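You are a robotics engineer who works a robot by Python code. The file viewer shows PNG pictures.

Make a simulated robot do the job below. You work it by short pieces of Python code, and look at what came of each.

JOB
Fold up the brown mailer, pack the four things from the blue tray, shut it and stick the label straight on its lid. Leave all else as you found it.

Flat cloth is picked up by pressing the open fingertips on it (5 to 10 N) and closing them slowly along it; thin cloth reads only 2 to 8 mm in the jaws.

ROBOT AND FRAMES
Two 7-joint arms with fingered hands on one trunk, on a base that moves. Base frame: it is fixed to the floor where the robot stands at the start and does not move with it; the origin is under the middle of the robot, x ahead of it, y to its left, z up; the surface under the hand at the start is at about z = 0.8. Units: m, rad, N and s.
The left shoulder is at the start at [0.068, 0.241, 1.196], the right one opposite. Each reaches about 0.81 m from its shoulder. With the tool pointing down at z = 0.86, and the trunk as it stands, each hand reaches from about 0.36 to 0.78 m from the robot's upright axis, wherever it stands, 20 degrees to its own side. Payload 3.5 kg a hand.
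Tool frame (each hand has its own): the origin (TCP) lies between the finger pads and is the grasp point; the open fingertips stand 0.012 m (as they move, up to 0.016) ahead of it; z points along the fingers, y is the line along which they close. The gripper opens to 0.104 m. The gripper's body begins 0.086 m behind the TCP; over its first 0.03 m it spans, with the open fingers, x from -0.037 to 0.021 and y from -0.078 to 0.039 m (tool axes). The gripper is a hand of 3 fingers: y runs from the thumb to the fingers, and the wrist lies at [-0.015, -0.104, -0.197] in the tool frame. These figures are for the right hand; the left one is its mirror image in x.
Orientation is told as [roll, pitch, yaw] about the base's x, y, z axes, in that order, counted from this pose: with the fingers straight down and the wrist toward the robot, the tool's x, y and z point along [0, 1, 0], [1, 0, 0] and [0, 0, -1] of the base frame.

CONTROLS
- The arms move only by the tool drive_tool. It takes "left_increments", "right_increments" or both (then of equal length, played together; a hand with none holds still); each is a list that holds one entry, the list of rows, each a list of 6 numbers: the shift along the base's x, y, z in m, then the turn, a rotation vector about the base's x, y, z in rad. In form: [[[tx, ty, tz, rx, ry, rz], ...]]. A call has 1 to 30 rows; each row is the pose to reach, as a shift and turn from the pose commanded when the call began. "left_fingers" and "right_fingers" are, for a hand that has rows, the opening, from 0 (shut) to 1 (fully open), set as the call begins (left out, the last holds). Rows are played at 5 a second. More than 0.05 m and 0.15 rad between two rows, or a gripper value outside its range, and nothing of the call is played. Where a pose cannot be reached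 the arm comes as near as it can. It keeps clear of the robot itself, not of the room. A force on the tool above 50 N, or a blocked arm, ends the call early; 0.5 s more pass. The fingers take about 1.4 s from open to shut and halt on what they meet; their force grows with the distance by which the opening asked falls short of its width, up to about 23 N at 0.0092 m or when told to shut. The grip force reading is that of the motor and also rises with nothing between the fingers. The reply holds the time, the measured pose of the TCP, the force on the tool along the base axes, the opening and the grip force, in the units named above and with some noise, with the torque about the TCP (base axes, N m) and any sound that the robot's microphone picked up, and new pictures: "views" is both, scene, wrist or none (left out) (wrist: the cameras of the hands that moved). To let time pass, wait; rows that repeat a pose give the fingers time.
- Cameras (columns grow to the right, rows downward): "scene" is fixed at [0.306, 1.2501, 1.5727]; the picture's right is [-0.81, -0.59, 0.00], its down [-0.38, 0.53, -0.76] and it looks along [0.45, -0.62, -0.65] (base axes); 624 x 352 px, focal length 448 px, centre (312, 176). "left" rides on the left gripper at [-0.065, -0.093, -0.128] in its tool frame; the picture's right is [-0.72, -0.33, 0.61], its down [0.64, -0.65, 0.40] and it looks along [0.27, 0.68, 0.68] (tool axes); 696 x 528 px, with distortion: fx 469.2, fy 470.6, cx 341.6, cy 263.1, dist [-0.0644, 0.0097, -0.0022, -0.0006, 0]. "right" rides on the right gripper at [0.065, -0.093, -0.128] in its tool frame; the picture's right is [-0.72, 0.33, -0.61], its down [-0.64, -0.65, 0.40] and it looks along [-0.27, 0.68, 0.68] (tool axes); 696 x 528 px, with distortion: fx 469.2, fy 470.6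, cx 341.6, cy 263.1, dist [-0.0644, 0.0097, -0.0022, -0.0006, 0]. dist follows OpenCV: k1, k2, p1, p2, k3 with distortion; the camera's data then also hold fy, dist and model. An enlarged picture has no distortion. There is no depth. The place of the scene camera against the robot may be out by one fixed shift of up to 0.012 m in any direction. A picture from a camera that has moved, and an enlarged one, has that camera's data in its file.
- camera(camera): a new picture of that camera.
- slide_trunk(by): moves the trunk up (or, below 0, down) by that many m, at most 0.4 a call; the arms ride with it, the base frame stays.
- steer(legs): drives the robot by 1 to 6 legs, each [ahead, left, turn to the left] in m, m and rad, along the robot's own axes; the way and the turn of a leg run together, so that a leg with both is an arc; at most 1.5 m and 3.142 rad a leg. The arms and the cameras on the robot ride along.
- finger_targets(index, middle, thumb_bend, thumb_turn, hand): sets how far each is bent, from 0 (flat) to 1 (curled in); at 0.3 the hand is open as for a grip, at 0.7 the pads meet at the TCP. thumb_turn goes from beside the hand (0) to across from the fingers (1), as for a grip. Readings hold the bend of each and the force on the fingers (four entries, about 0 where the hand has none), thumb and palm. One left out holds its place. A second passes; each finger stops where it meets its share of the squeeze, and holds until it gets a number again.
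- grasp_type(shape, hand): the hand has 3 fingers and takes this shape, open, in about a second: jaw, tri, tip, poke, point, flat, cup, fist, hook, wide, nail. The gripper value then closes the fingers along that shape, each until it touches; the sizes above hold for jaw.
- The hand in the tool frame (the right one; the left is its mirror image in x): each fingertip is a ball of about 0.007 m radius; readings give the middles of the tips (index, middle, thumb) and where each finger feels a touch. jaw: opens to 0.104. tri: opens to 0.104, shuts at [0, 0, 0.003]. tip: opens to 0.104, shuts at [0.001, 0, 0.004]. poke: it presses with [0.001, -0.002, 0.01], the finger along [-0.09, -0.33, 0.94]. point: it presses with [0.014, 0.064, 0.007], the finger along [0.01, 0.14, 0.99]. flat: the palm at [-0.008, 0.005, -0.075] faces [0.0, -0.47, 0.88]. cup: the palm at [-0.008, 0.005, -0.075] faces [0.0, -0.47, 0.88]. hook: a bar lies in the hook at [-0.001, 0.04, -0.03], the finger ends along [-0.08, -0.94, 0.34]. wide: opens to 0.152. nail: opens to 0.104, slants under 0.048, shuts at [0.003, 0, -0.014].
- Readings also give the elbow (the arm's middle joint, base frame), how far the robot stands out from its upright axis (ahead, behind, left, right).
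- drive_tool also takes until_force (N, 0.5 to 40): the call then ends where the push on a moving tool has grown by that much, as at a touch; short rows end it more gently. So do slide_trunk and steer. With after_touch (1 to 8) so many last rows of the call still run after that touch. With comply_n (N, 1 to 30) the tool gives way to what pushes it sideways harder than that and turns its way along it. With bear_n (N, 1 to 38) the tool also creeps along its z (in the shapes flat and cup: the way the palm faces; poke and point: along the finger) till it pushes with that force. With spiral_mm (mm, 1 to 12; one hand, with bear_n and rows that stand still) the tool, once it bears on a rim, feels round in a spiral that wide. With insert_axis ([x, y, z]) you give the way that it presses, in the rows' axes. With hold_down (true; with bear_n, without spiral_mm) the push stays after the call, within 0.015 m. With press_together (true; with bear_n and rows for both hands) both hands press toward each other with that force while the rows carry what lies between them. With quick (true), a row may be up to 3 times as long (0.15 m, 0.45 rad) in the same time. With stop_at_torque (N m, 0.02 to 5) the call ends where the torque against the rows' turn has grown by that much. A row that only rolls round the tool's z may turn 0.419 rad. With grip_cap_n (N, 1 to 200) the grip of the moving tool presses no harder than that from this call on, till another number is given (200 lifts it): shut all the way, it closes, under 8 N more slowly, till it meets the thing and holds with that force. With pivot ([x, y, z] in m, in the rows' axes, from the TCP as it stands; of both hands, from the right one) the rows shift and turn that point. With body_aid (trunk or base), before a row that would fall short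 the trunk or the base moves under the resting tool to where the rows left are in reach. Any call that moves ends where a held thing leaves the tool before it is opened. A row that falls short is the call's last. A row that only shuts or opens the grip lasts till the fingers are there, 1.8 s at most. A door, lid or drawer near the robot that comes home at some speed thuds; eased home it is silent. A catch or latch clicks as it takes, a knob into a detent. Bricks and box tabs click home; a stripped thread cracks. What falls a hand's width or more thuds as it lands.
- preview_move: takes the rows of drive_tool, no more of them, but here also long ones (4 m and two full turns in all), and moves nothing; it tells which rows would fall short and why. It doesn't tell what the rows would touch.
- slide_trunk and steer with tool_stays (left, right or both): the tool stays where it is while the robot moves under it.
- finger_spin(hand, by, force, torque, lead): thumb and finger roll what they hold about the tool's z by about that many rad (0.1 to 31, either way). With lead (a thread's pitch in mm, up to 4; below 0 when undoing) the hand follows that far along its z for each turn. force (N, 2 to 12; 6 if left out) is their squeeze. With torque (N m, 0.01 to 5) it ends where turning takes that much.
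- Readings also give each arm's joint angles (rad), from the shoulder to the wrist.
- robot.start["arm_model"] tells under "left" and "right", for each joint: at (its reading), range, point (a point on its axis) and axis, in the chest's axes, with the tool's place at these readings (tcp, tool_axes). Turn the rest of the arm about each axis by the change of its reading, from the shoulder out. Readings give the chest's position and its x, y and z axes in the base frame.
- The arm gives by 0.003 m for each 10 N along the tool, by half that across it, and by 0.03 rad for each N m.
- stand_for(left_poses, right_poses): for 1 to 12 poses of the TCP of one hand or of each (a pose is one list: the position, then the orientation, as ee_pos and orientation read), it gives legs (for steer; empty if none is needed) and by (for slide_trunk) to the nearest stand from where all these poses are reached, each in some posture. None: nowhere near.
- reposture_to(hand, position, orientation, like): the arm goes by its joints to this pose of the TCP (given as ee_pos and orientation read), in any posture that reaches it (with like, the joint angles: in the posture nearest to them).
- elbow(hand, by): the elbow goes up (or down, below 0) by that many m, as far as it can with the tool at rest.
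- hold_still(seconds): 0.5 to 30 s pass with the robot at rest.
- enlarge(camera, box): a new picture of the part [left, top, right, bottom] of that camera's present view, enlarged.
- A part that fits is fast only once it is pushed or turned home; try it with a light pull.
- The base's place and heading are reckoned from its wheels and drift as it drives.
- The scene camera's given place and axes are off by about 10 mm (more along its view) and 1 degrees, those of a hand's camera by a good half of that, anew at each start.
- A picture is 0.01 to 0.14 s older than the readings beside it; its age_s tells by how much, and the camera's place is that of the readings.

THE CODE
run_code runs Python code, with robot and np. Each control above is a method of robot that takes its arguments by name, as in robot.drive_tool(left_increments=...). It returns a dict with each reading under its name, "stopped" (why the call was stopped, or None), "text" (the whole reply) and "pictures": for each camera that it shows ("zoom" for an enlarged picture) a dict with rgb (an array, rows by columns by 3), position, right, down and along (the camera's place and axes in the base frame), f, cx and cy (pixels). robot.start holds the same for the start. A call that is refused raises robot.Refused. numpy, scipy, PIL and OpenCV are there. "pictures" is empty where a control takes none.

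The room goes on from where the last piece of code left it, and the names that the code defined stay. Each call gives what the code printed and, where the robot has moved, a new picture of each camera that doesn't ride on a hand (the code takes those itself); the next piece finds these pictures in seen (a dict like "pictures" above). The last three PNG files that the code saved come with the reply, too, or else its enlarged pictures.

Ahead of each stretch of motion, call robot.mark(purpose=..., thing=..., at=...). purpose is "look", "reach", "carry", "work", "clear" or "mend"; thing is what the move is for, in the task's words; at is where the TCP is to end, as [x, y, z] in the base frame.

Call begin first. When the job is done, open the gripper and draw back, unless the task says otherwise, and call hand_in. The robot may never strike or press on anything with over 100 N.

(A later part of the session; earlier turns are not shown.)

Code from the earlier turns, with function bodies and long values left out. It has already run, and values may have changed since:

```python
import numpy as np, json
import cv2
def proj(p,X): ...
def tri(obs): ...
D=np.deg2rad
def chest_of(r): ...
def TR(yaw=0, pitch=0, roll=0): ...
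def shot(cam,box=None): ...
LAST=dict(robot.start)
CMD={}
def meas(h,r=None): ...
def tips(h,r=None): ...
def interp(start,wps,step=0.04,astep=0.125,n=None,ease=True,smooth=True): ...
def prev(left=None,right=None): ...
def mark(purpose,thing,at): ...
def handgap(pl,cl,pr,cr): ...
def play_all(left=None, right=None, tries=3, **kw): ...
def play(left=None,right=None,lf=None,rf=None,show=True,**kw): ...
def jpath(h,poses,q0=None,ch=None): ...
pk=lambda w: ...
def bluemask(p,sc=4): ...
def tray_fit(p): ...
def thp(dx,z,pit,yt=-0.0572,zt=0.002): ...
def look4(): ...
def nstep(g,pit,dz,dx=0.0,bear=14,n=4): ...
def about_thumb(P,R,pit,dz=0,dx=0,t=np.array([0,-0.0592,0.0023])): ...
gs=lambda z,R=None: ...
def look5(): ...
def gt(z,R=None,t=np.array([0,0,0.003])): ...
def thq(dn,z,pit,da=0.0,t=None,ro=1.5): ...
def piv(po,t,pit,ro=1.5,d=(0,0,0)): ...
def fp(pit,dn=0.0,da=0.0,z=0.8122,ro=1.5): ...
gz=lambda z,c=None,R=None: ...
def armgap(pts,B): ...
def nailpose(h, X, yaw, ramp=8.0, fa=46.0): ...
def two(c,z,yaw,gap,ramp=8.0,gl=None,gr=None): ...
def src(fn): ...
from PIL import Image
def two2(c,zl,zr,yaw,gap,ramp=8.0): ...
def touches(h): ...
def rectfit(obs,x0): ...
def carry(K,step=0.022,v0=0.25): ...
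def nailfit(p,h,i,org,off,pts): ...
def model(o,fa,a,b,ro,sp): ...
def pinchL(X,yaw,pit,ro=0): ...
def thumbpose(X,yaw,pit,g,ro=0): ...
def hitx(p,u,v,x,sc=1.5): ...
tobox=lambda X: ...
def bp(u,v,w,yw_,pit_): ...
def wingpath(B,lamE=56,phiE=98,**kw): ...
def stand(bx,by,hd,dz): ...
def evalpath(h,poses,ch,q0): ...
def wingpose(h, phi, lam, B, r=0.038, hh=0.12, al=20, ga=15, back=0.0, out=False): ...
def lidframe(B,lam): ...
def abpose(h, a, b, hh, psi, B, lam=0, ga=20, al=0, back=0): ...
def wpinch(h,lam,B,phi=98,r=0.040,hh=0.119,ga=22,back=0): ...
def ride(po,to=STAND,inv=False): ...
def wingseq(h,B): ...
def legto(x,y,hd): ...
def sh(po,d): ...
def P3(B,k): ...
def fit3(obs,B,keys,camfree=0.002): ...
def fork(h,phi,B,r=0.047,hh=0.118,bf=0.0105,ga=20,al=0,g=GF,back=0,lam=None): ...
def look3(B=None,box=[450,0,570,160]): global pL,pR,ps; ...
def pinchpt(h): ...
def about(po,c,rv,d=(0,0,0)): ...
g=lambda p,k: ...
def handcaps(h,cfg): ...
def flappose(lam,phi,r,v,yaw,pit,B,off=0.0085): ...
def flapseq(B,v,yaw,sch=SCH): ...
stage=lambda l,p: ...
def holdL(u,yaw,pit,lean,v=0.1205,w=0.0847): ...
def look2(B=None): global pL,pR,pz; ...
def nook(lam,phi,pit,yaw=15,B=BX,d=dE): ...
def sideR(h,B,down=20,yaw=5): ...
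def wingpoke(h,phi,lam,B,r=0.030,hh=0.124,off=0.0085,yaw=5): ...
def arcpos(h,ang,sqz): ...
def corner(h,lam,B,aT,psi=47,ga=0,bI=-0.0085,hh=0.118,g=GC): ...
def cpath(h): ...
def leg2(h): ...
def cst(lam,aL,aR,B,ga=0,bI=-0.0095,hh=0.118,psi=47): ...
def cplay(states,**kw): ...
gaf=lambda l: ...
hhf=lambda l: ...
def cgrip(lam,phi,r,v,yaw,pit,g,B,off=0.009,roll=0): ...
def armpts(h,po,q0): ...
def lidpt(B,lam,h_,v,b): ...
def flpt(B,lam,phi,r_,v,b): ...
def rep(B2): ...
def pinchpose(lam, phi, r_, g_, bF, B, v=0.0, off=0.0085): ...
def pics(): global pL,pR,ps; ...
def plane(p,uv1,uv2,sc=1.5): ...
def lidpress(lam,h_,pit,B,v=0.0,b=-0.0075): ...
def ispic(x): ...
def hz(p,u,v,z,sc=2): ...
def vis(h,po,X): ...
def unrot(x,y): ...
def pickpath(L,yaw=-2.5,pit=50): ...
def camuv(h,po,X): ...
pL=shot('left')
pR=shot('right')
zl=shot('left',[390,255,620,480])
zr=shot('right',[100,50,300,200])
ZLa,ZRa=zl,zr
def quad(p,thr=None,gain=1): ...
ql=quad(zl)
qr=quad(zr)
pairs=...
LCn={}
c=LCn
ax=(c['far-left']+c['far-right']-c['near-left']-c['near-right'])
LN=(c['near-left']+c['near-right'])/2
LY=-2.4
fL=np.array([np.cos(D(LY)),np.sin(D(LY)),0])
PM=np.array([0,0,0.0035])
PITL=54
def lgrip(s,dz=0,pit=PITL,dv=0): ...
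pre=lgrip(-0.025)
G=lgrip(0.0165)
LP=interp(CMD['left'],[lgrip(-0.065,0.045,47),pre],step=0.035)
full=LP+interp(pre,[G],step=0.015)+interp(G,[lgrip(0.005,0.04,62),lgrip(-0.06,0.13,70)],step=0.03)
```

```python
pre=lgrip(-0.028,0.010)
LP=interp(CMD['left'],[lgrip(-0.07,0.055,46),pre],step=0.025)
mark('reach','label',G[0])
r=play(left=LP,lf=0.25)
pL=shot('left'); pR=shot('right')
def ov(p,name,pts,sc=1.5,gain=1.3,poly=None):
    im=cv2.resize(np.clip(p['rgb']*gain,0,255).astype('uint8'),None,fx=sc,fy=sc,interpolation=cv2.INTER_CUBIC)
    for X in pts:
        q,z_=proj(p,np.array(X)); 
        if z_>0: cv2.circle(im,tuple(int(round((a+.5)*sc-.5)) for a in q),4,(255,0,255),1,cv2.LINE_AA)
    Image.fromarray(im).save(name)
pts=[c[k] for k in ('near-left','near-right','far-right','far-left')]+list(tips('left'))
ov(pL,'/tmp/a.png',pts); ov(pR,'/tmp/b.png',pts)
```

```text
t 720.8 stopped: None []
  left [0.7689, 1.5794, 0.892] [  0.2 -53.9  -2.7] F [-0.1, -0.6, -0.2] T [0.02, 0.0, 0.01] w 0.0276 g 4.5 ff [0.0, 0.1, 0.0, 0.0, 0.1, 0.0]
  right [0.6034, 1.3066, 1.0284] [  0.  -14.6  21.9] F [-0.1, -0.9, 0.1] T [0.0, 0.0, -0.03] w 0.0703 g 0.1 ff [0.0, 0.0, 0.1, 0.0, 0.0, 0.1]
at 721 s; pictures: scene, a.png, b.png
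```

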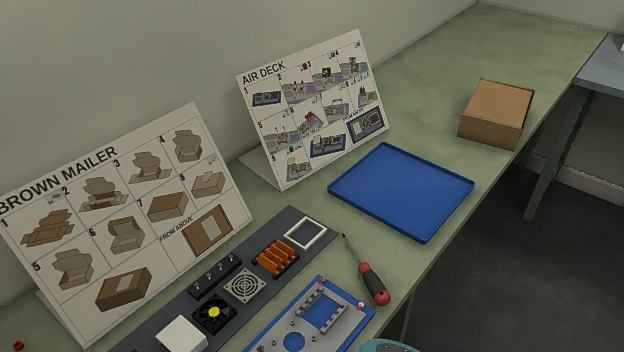

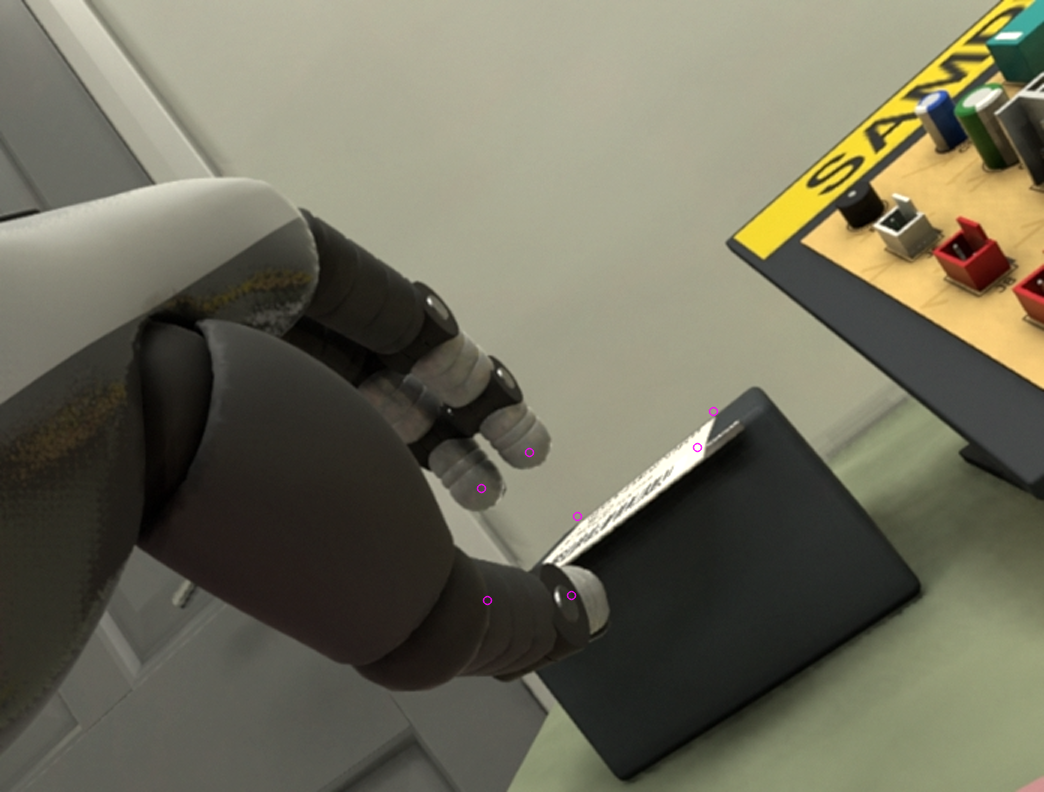

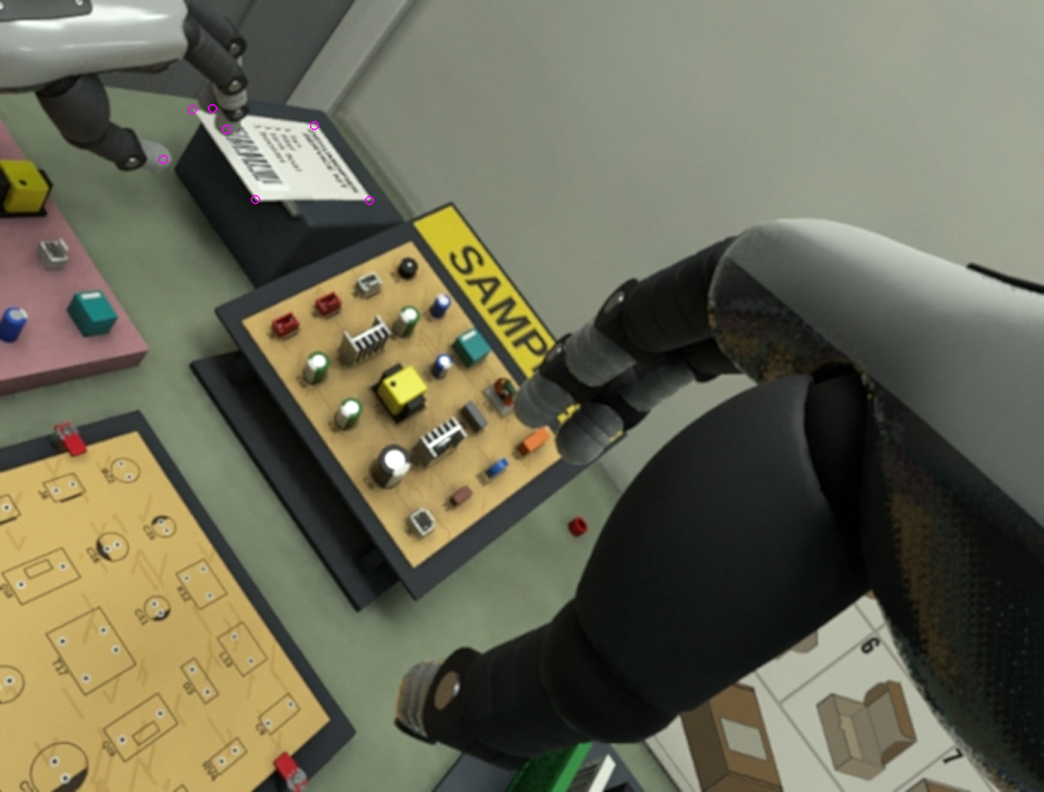

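```python
zl2_=shot('left',[290,250,510,430]); zr2_=shot('right',[70,40,230,160])
ov(zl2_,'/tmp/a.png',pts,2,1.1); ov(zr2_,'/tmp/b.png',pts,2,1.4)
```

```text
at 721 s; pictures: a.png, b.png
```

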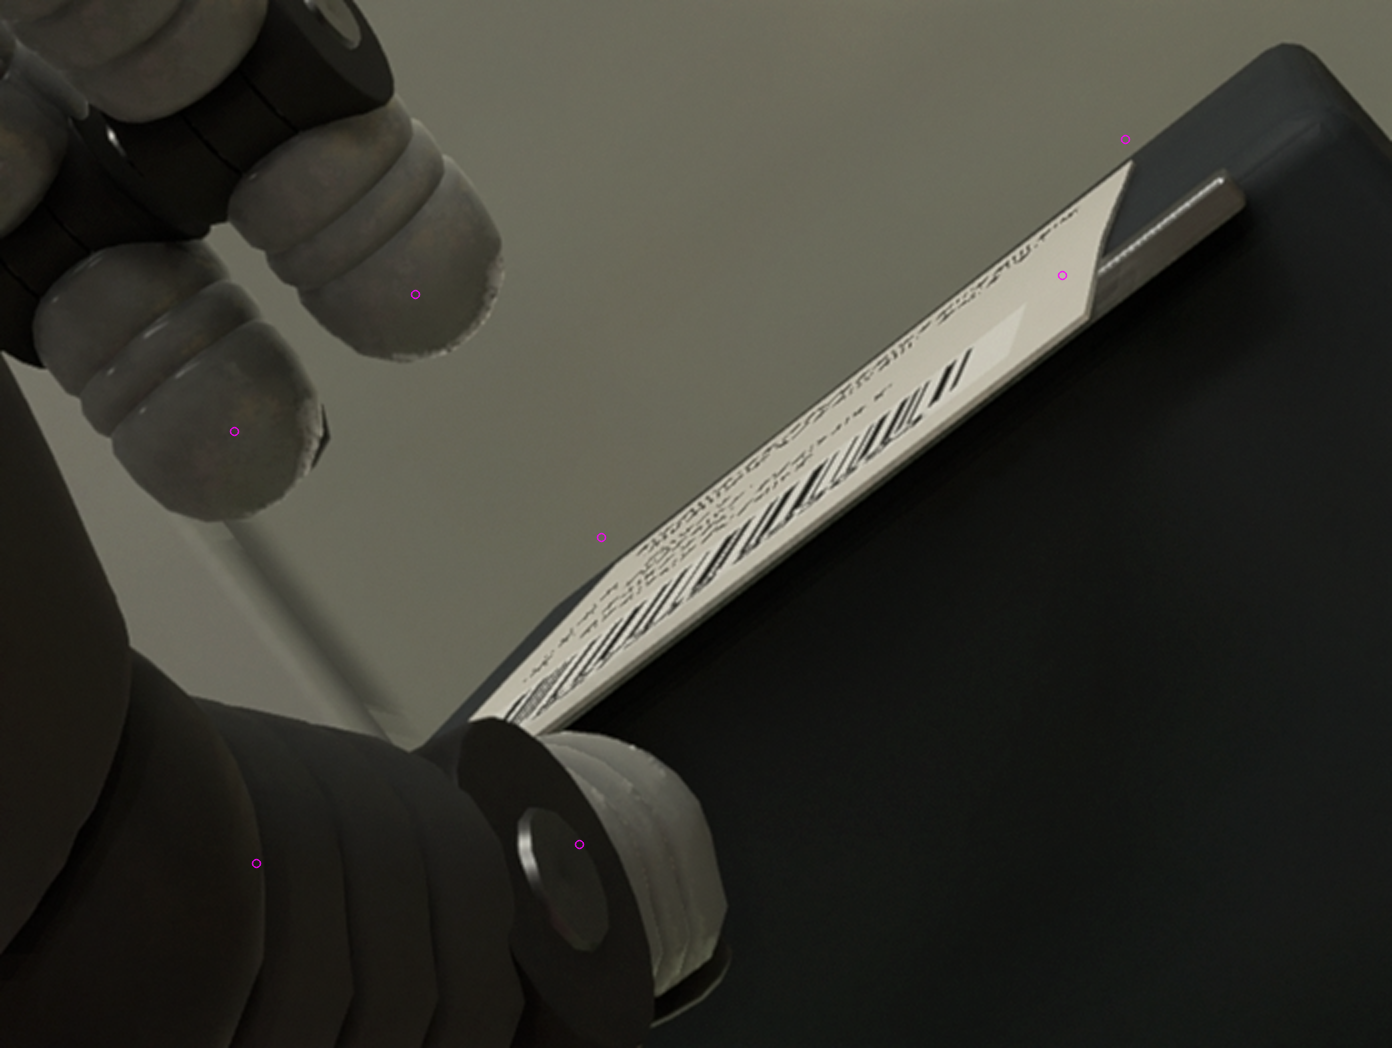

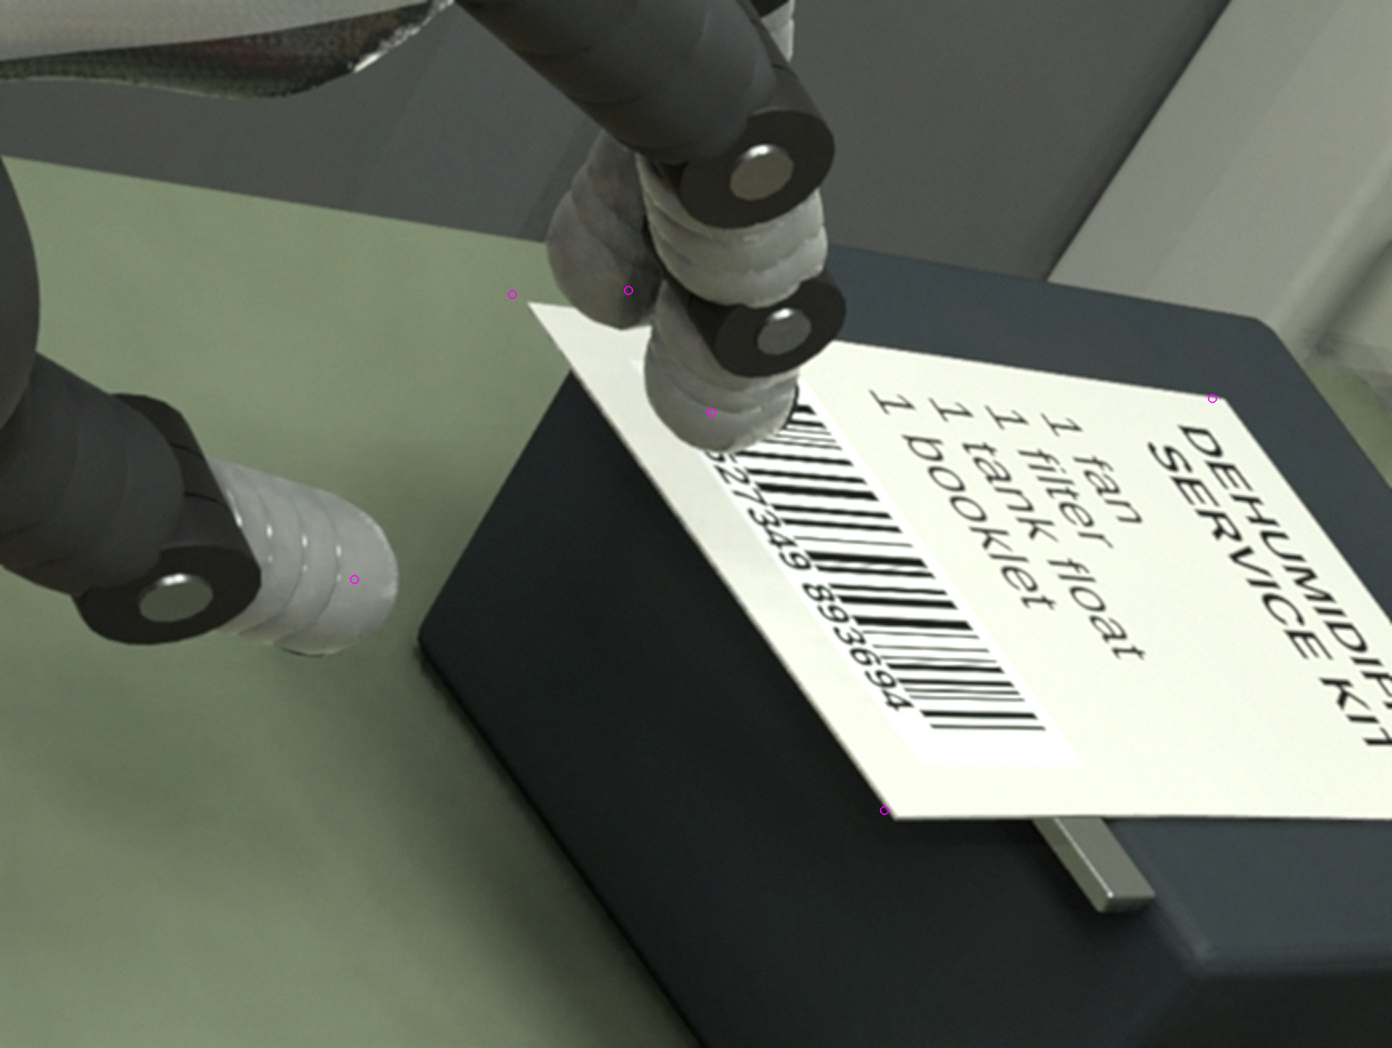

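```python
for nm,a,b in (('near-right',(1087,317),(895,819)),('barR',(1222,180),(1108,897))):
    for ca,cb in (((0,0),(0,0)),((8,20),(12,20))):
        X,e=tri([(zl2_,(a[0]+ca[0])/2,(a[1]+ca[1])/2),(zr2_,(b[0]+cb[0])/2,(b[1]+cb[1])/2)]); print(nm,X.round(4),np.round(e,4))
print('left cam twice',tri([(zl2_,1087/2,317/2),(ZLa,*ql[1])]),tri([(zl2_,1131/2,161/2),(ZLa,*ql[0])]),tri([(zl2_,1222/2,180/2),(ZLa,835/2,338/2)]))
print(zl2_['position'],tips('left'))
```

```text
near-right [0.8041 1.5428 0.8757] [0.0002 0.0002]
near-right [0.8073 1.5429 0.8735] [0.0006 0.0006]
barR [0.8282 1.5302 0.8755] [0.0002 0.0002]
barR [0.8319 1.5302 0.8731] [0.0007 0.0007]
left cam twice (array([0.8062, 1.5425, 0.8754]), [np.float64(0.0002898021209966102), np.float64(0.0002898021209959492)]) (array([0.9196, 1.537 , 0.8761]), [np.float64(0.0005277299957202722), np.float64(0.0005277299957194215)]) (array([0.829 , 1.5296, 0.8754]), [np.float64(0.0004940958581280495), np.float64(0.0004940958581275954)])
[0.6136 1.5269 0.8916] [[0.7832 1.5731 0.9048]
 [0.7837 1.589  0.9056]
 [0.7586 1.5788 0.8738]]
at 721 s; pictures: none, as the robot has not moved
```

```python
LN=np.array([0.8075,1.579,0.8750])
G=lgrip(0.015)
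r=play(left=interp(CMD['left'],[lgrip(-0.010,0.0015),G],step=0.014))
pts=[LN+fL*s+np.array([-fL[1],fL[0],0])*dv for s in (0,0.115) for dv in (-0.0365,0.0365)]+list(tips('left'))
zl2_=shot('left',[270,240,540,460]); zr2_=shot('right',[70,40,250,170])
ov(zl2_,'/tmp/a.png',pts,1.5,1.1); ov(zr2_,'/tmp/b.png',pts,1.5,1.4); print(tips('left'))
```

```text
t 722.2 stopped: None []
  left [0.8213, 1.5774, 0.8775] [  0.1 -53.9  -2.7] F [0.2, 0.7, 0.3] T [0.0, 0.01, -0.02] w 0.0261 g 0.0 ff [0.1, 0.0, 0.0, 0.0, 0.0, 0.0]
  right [0.6033, 1.3066, 1.0284] [  0.  -14.6  21.9] F [0.9, -0.5, -0.3] T [-0.03, -0.01, -0.01] w 0.0703 g 0.0 ff [0.0, 0.0, 0.1, 0.0, 0.1, 0.0]
[[0.8356 1.5711 0.8903]
 [0.8361 1.587  0.8911]
 [0.8109 1.5768 0.8593]]
at 722 s; pictures: scene, a.png, b.png
```

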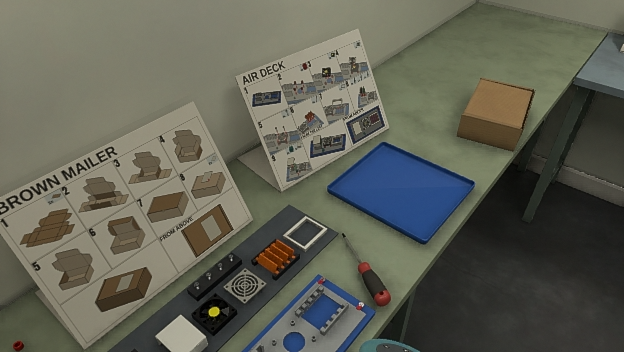

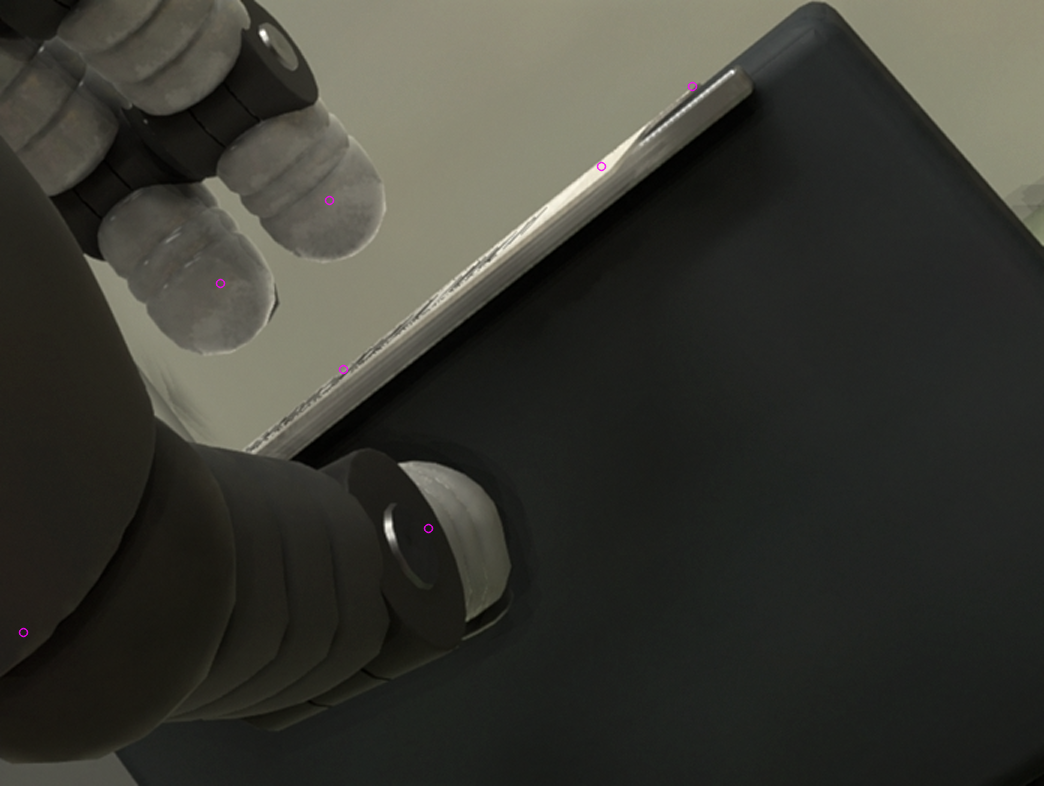

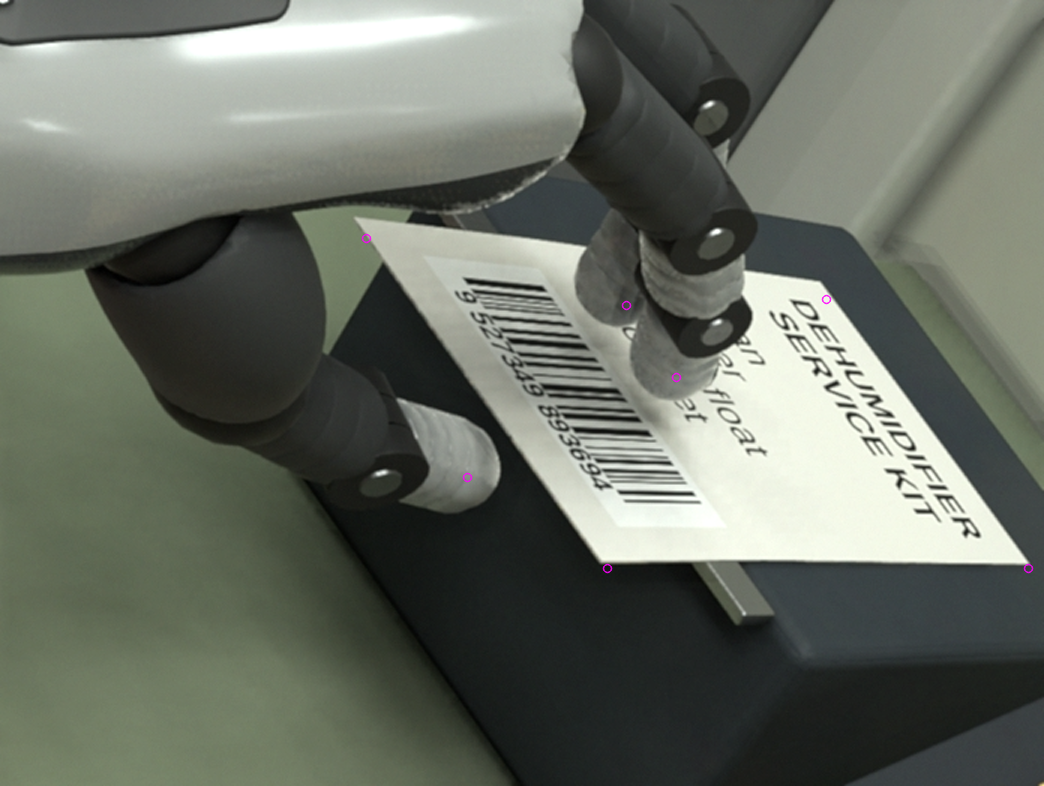

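```python
G=lgrip(0.0168,0.0)
r=play(left=[G,G,G],lf=0.0,grip_cap_n=7)
print(LAST['left_fingertips'],touches('left'))
zl2_=shot('left',[270,240,540,460]); zr2_=shot('right',[70,40,250,170])
ov(zl2_,'/tmp/a.png',[],1.5,1.2); ov(zr2_,'/tmp/b.png',[],1.5,1.3)
```

```text
t 723.3 stopped: None [('left_mean force', [-0.73, 0.06, 0.52]), ('right_mean force', [0.43, 0.06, 0.18])]
  extra: ['left_touch: [[-0.0062, 0.005, 0.0081], [0.0138, 0.006, 0.0106], [-0.0012, -0.0074, -0.0091]]']
  left [0.8213, 1.5777, 0.8787] [  0.2 -54.   -2.6] F [-2.5, 1.2, 2.4] T [0.05, -0.03, -0.02] w 0.0 g 3.2 ff [1.5, 2.2, 0.0, 0.0, 0.6, 0.1]
  right [0.6033, 1.3055, 1.028] [  0.  -14.6  21.9] F [-0.1, 0.1, 0.3] T [0.03, 0.01, -0.02] w 0.0703 g 0.0 ff [0.0, 0.0, 0.0, 0.0, 0.1, 0.0]
[[-0.0061, 0.0095, 0.0044], [0.0117, 0.0103, 0.0051], [0.0002, -0.0097, 0.0035]] [array([0.8305, 1.5711, 0.878 ]), array([0.834 , 1.591 , 0.8773]), array([0.8095, 1.577 , 0.8781])]
at 723 s; pictures: scene, a.png, b.png
```

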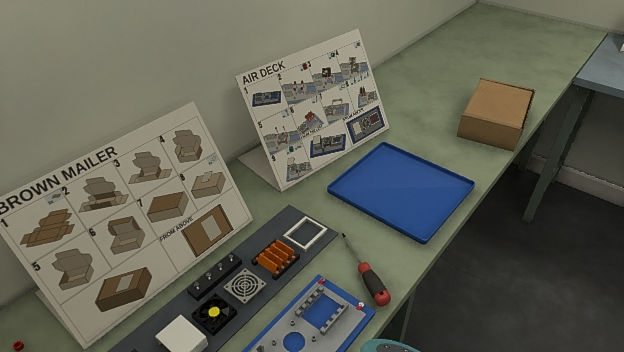

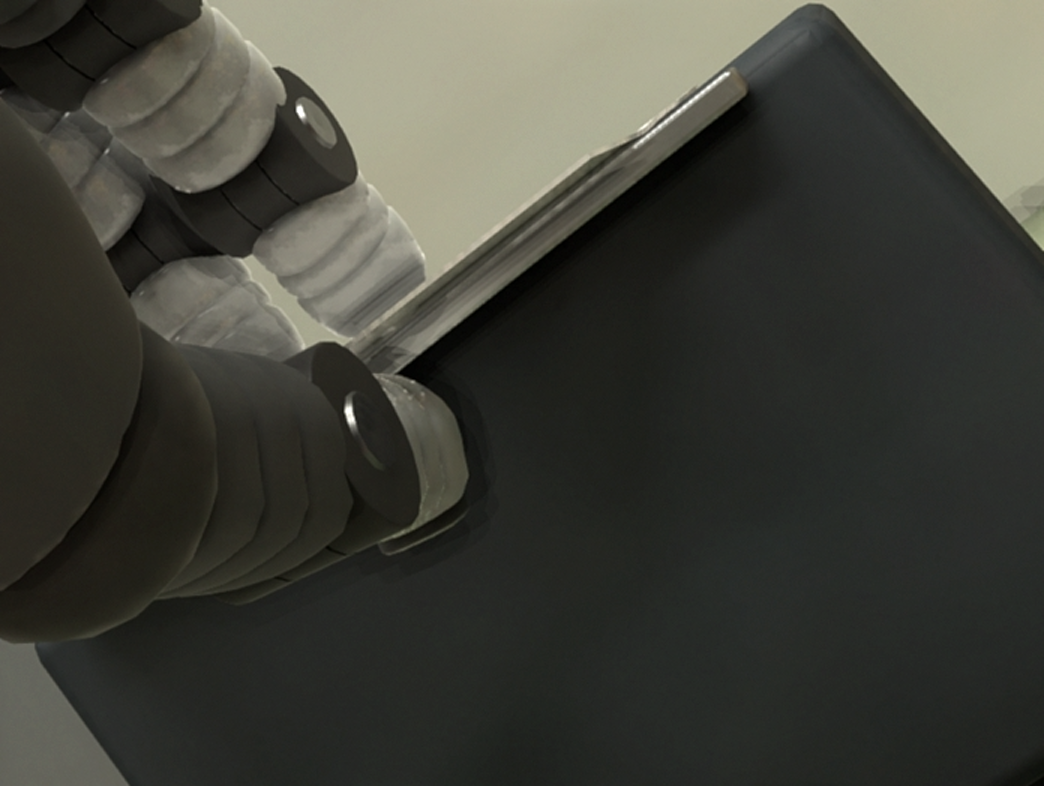

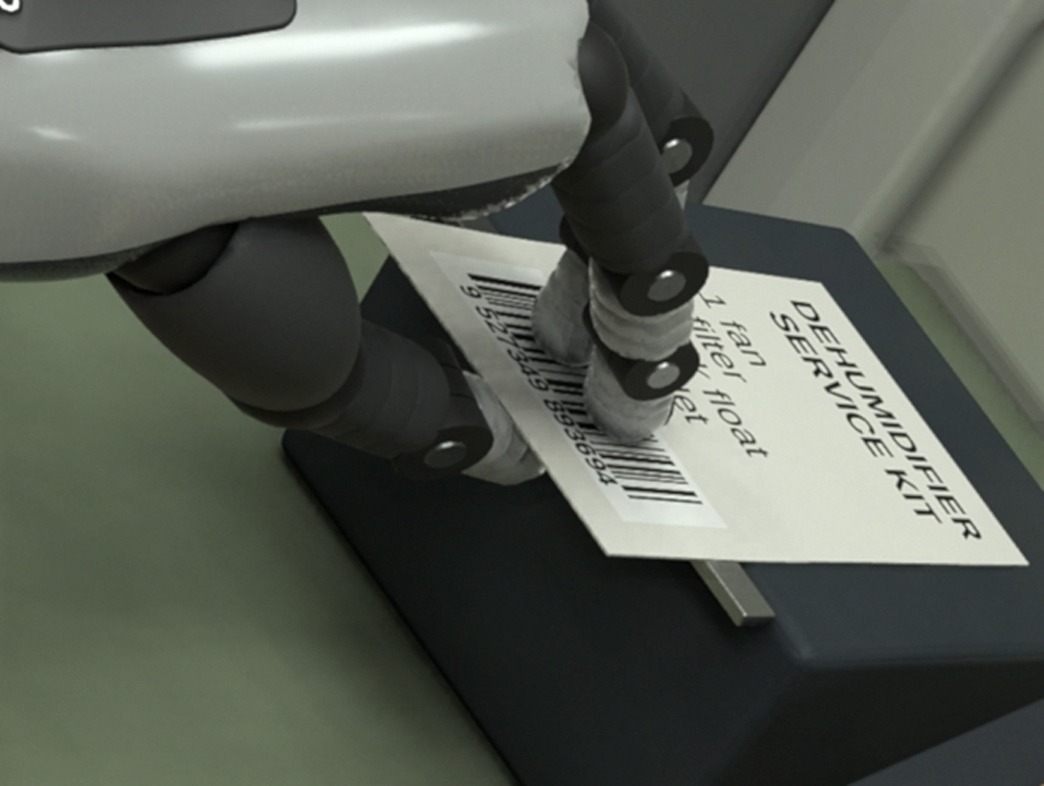

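```python
mark('work','label, peeled off its dispenser',lgrip(0.02,0.07)[0])
G2_=lgrip(0.0155,0.004)
r=play_all(left=[lgrip(0.016,0.002),G2_,G2_,G2_],lf=0.0,grip_cap_n=7)
print(LAST['left_fingertips'],touches('left'))
zl2_=shot('left',[270,240,540,460]); zr2_=shot('right',[70,40,250,170])
ov(zl2_,'/tmp/a.png',[],1.5,1.2); ov(zr2_,'/tmp/b.png',[],1.5,1.3)
```

```text
t 724.2 stopped: None [('left_mean force', [4.6, -0.99, 0.6]), ('right_mean force', [-0.2, -0.23, 0.24])]
  extra: ['left_touch: [[-0.0047, 0.0031, 0.0059], [0.0113, 0.0032, 0.007], [-0.0004, -0.0013, -0.0018]]']
  left [0.8217, 1.5752, 0.8822] [  0.2 -54.1  -2.8] F [4.3, -0.6, 0.1] T [-0.01, -0.04, -0.02] w 0.0018 g 7.0 ff [3.9, 1.9, 0.0, 0.0, 4.1, 0.0]
  right [0.6036, 1.305, 1.0276] [  0.  -14.6  21.9] F [-0.1, -0.3, -0.2] T [0.0, -0.01, -0.01] w 0.0703 g 0.1 ff [0.0, 0.0, 0.1, 0.1, 0.1, 0.0]
[[-0.0047, 0.0073, 0.0036], [0.0112, 0.0081, 0.0045], [0.0005, -0.0062, 0.0023]] [array([0.8281, 1.5702, 0.8812]), array([0.8298, 1.5861, 0.8807]), array([0.8195, 1.5749, 0.8822])]
at 724 s; pictures: scene, a.png, b.png
```

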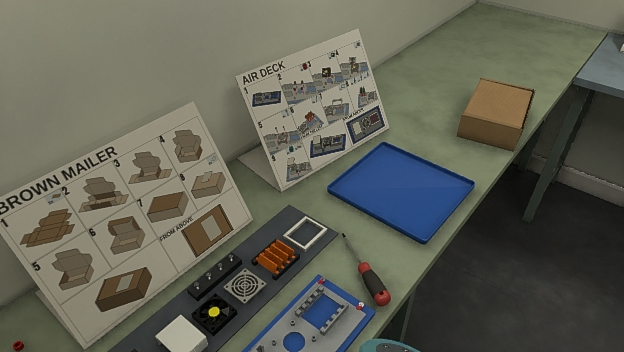

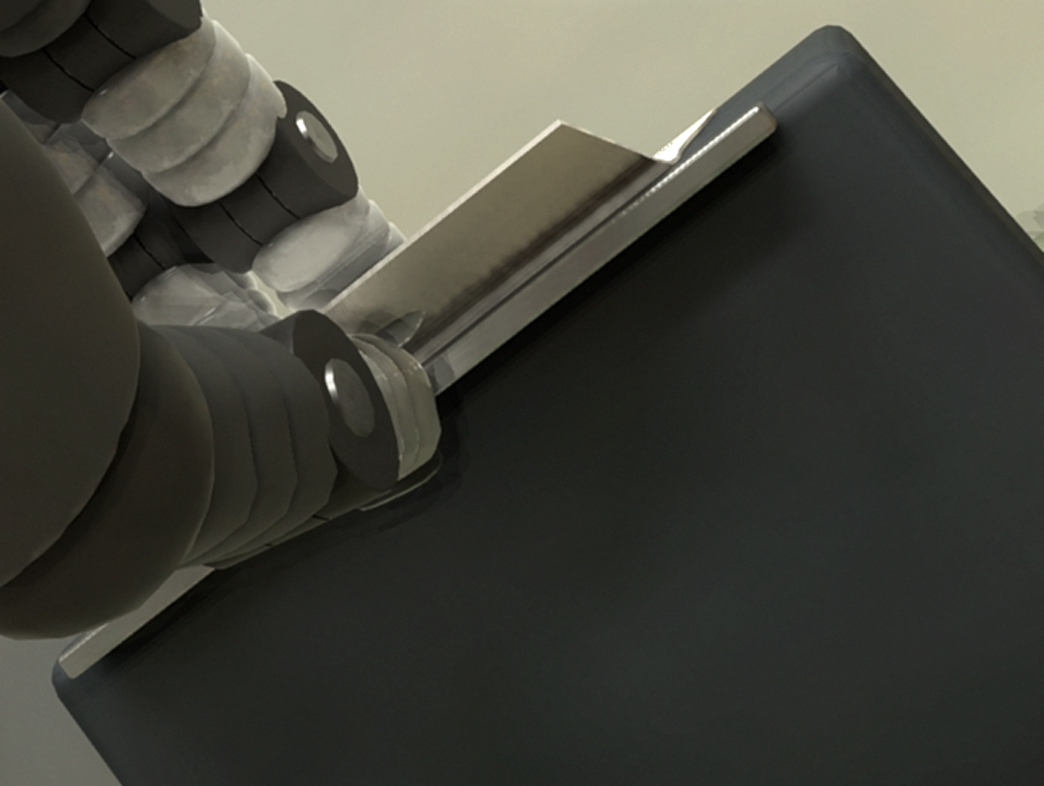

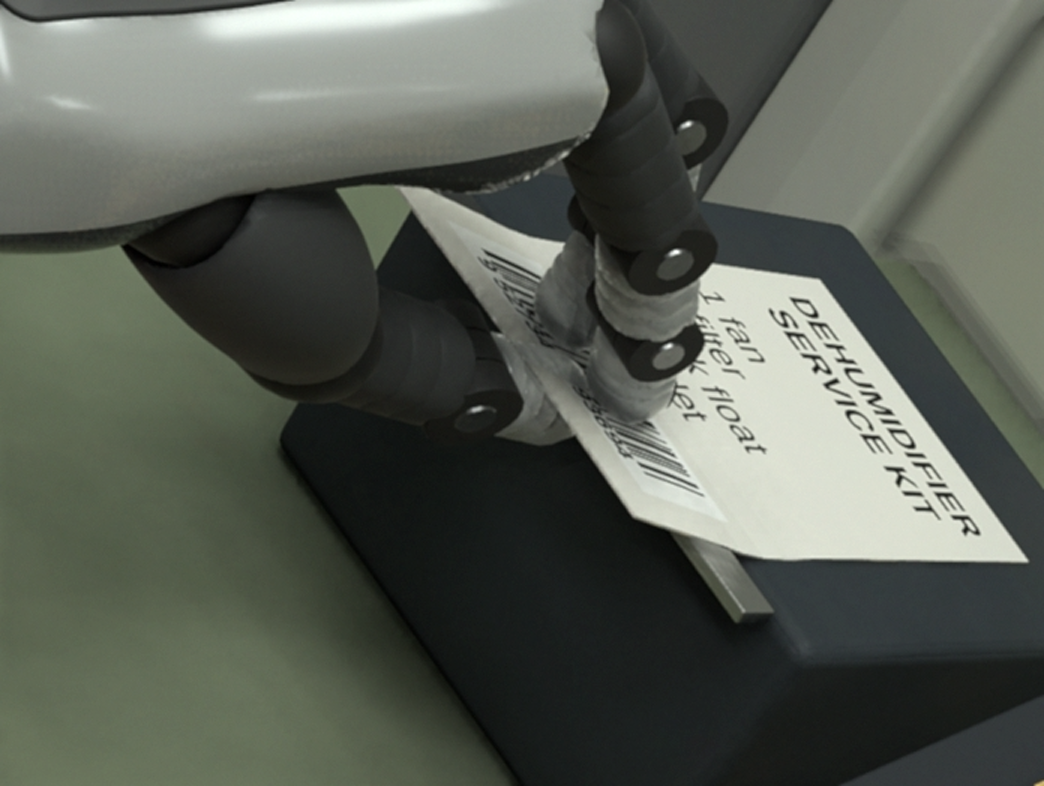

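```python
def peel(sig,al,pit): 
    L_=sig-0.016; return lgrip(sig-L_*np.cos(D(al)),L_*np.sin(D(al)),pit)
PPL=[peel(0.036,30,53),peel(0.043,40,51),peel(0.052,47,48),peel(0.061,51,45)]
print([np.round(p[0]-CMD['left'][0],3) for p in PPL])
r=play_all(left=PPL)
print(LAST['left_fingertips'],touches('left'))
pL=shot('left'); zr2_=shot('right',[70,10,270,160])
ov(pL,'/tmp/a.png',[],1.5,1.3); ov(zr2_,'/tmp/b.png',[],1.5,1.3)
```

```text
[array([ 0.003, -0.   ,  0.006]), array([ 0.007, -0.   ,  0.014]), array([ 0.012, -0.001,  0.023]), array([ 0.018, -0.001,  0.031])]
t 725.6 stopped: None []
  extra: ['left_touch: [[-0.0046, 0.0007, 0.0031], [0.0104, 0.0004, 0.002], [-0.0001, -0.0004, 0.0038]]']
  left [0.8384, 1.5767, 0.9125] [  0.1 -45.   -2.6] F [-0.2, -0.1, -0.4] T [-0.02, 0.01, 0.03] w 0.0019 g 6.8 ff [2.9, 1.4, 0.1, 0.0, 5.3, 0.0]
  right [0.6034, 1.3053, 1.0277] [  0.  -14.6  21.9] F [-0.6, -0.3, -1.0] T [0.0, -0.03, 0.01] w 0.0703 g 0.0 ff [0.0, 0.0, 0.1, 0.1, 0.1, 0.0]
[[-0.0052, 0.0056, 0.0046], [0.0109, 0.0067, 0.0025], [-0.0003, -0.0059, 0.0018]] [array([0.8409, 1.572 , 0.9108]), array([0.8405, 1.587 , 0.9114]), array([0.8408, 1.5765, 0.9095])]
at 726 s; pictures: scene, a.png, b.png
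```

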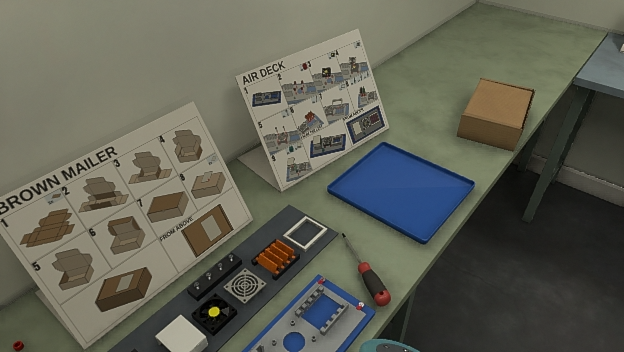

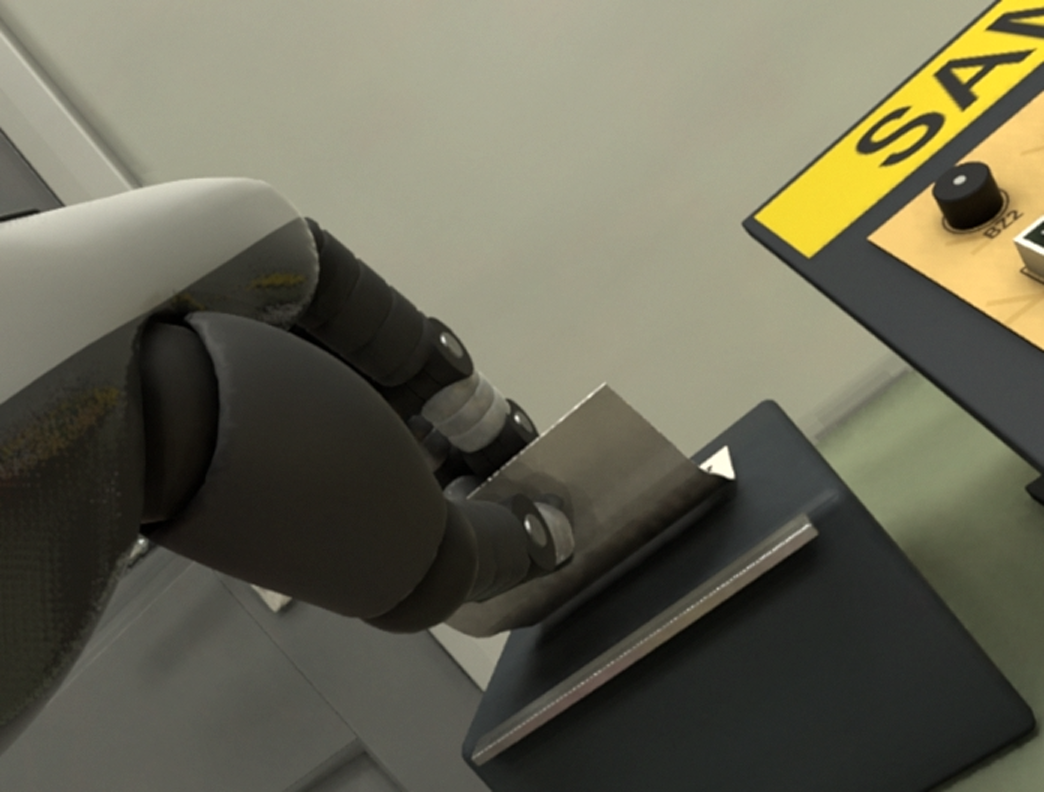

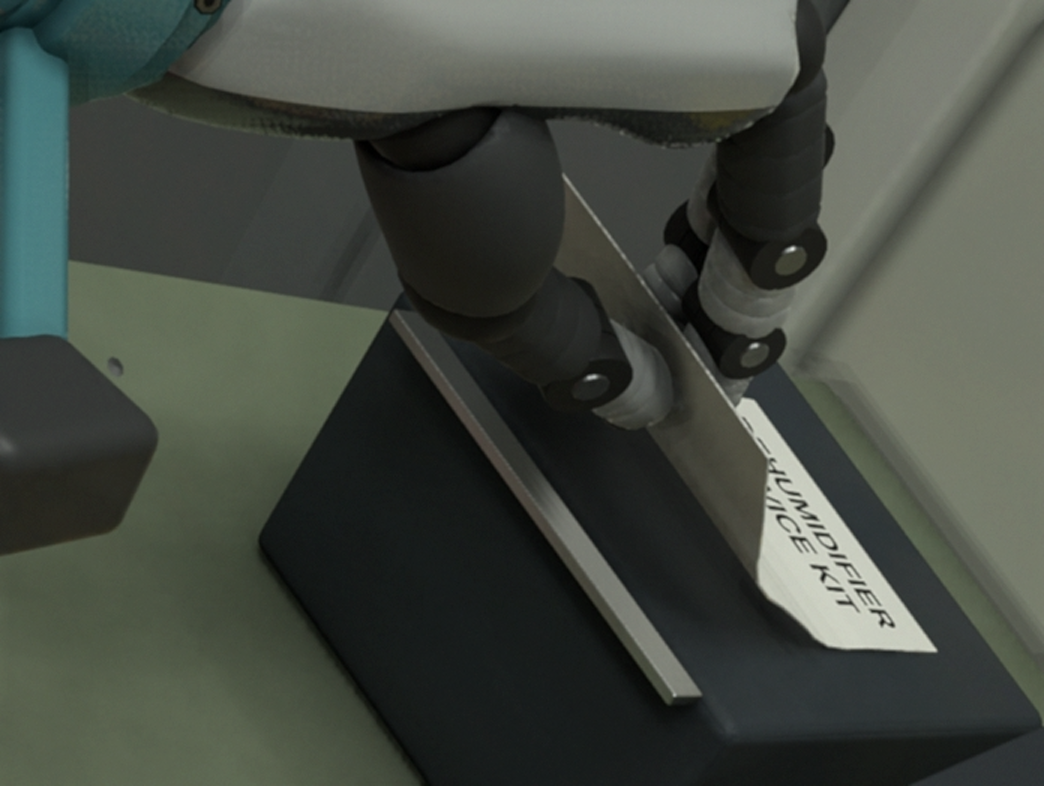

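```python
PPL=[lgrip(0.039,0.047,44),lgrip(0.045,0.060,44),lgrip(0.051,0.073,44),lgrip(0.056,0.086,45),lgrip(0.057,0.10,47),lgrip(0.052,0.116,50),lgrip(0.045,0.128,52)]
r=play_all(left=PPL)
print(LAST['left_fingertips'],touches('left'))
pL=shot('left'); pR=shot('right')
ov(pL,'/tmp/a.png',[],1.5,1.3); ov(pR,'/tmp/b.png',[],1.5,1.3)
```

```text
t 727.4 stopped: None []
  extra: ['left_touch: [[-0.005, 0.001, 0.0034], [0.011, 0.002, 0.0023], [-0.0006, 0.0, 0.0031]]']
  left [0.8501, 1.5769, 1.0055] [  0.1 -51.8  -2.7] F [0.4, 1.1, 0.4] T [0.0, -0.01, 0.0] w 0.0005 g 6.9 ff [3.1, 1.1, 0.0, 0.1, 5.0, 0.1]
  right [0.6032, 1.3052, 1.0278] [  0.  -14.6  21.9] F [-0.9, -0.9, 0.5] T [-0.03, 0.0, 0.02] w 0.0703 g 0.1 ff [0.1, 0.0, 0.1, 0.0, 0.0, 0.1]
[[-0.0066, 0.0059, 0.0037], [0.0106, 0.0066, 0.0042], [-0.0003, -0.0059, 0.0018]] [array([0.8532, 1.5718, 1.0042]), array([0.8536, 1.5878, 1.0057]), array([0.8525, 1.5762, 1.0036])]
at 727 s; pictures: scene, a.png, b.png
```

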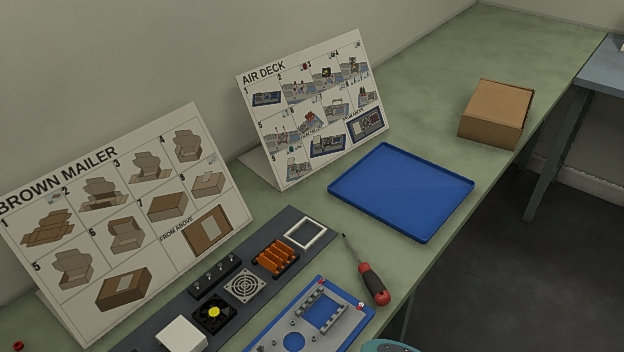

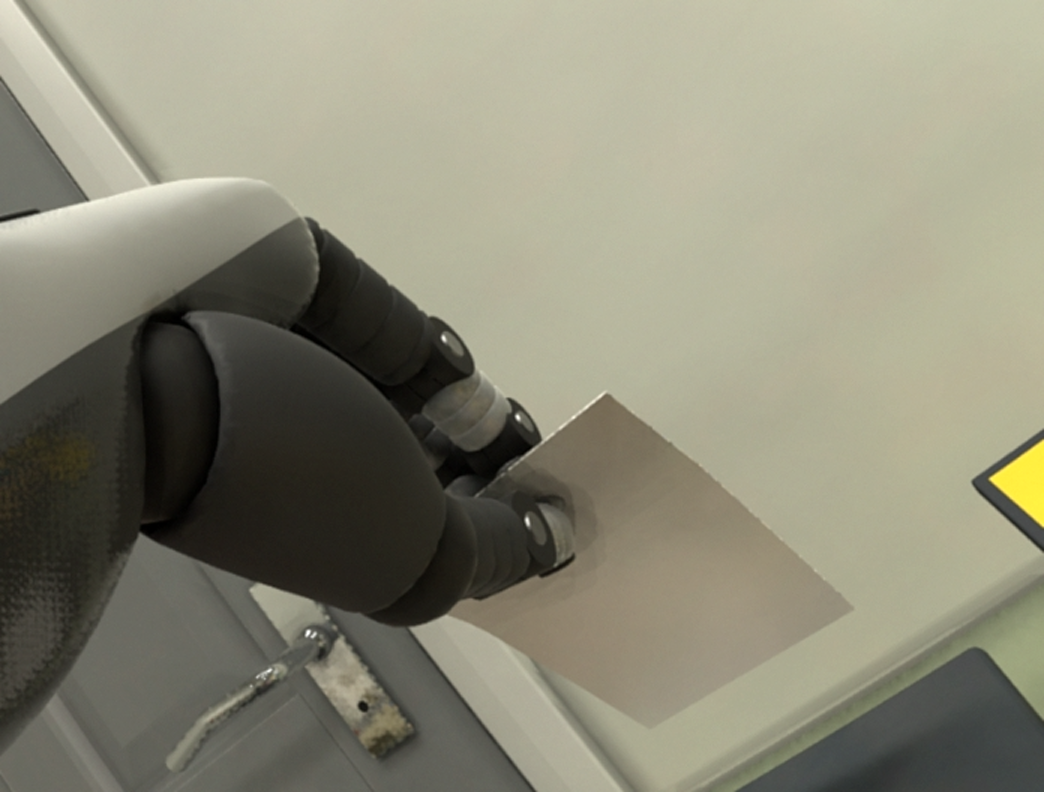

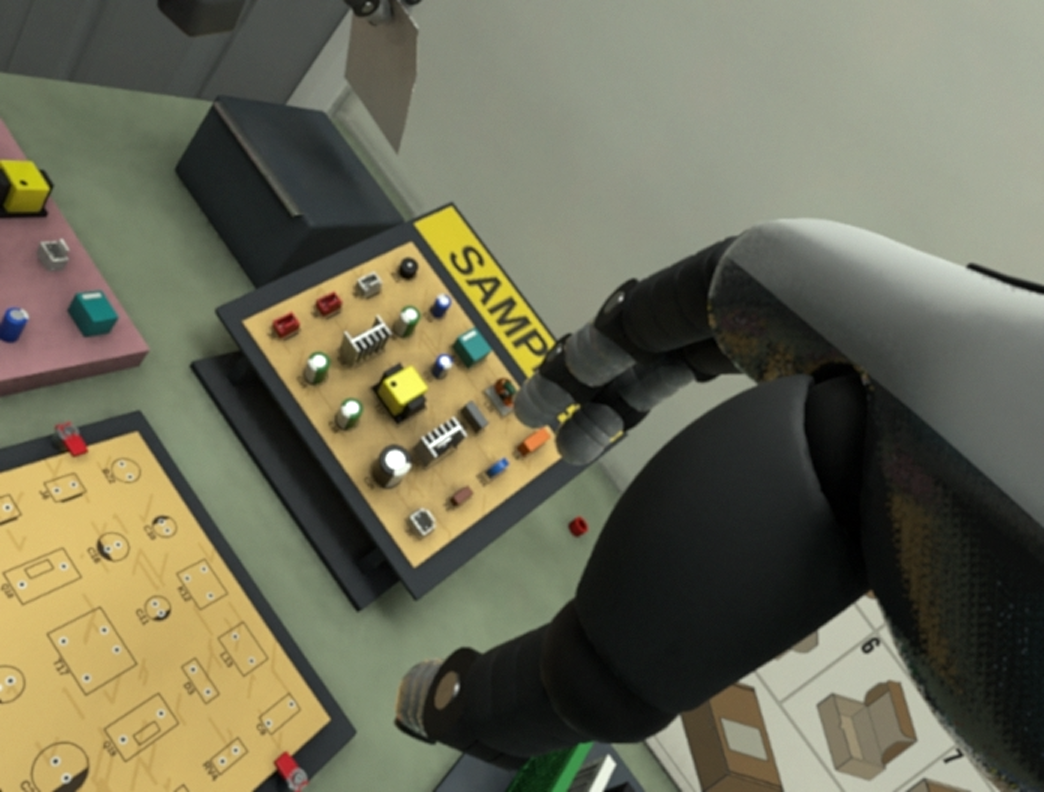

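```python
zl3=shot('left',[280,245,590,500]); zr3=shot('right',[190,0,340,112])
ov(zl3,'/tmp/a.png',[],1.5,1.3); ov(zr3,'/tmp/b.png',[],1.5,1.5)
P,R=meas('left')
for nm,a,b in (('far-right',(853,608),(398,152)),('far-left',(650,727),(345,75)),('near-right',(606,391),(418,25))):
    X,e=tri([(pL,a[0]/1.5,a[1]/1.5),(pR,b[0]/1.5,b[1]/1.5)]); print(nm,X.round(4),np.round(e,4),'tool',(R.T@(X-P)).round(4))
```

```text
far-right [0.9002 1.5367 0.9258] [0.0003 0.0003] tool [-0.038  -0.0305  0.09  ]
far-left [0.9052 1.6078 0.9287] [0.0003 0.0003] tool [ 0.0333 -0.0272  0.0897]
near-right [0.8334 1.5432 1.0151] [0.0011 0.0011] tool [-0.0344 -0.0018 -0.0179]
at 727 s; pictures: a.png, b.png
```

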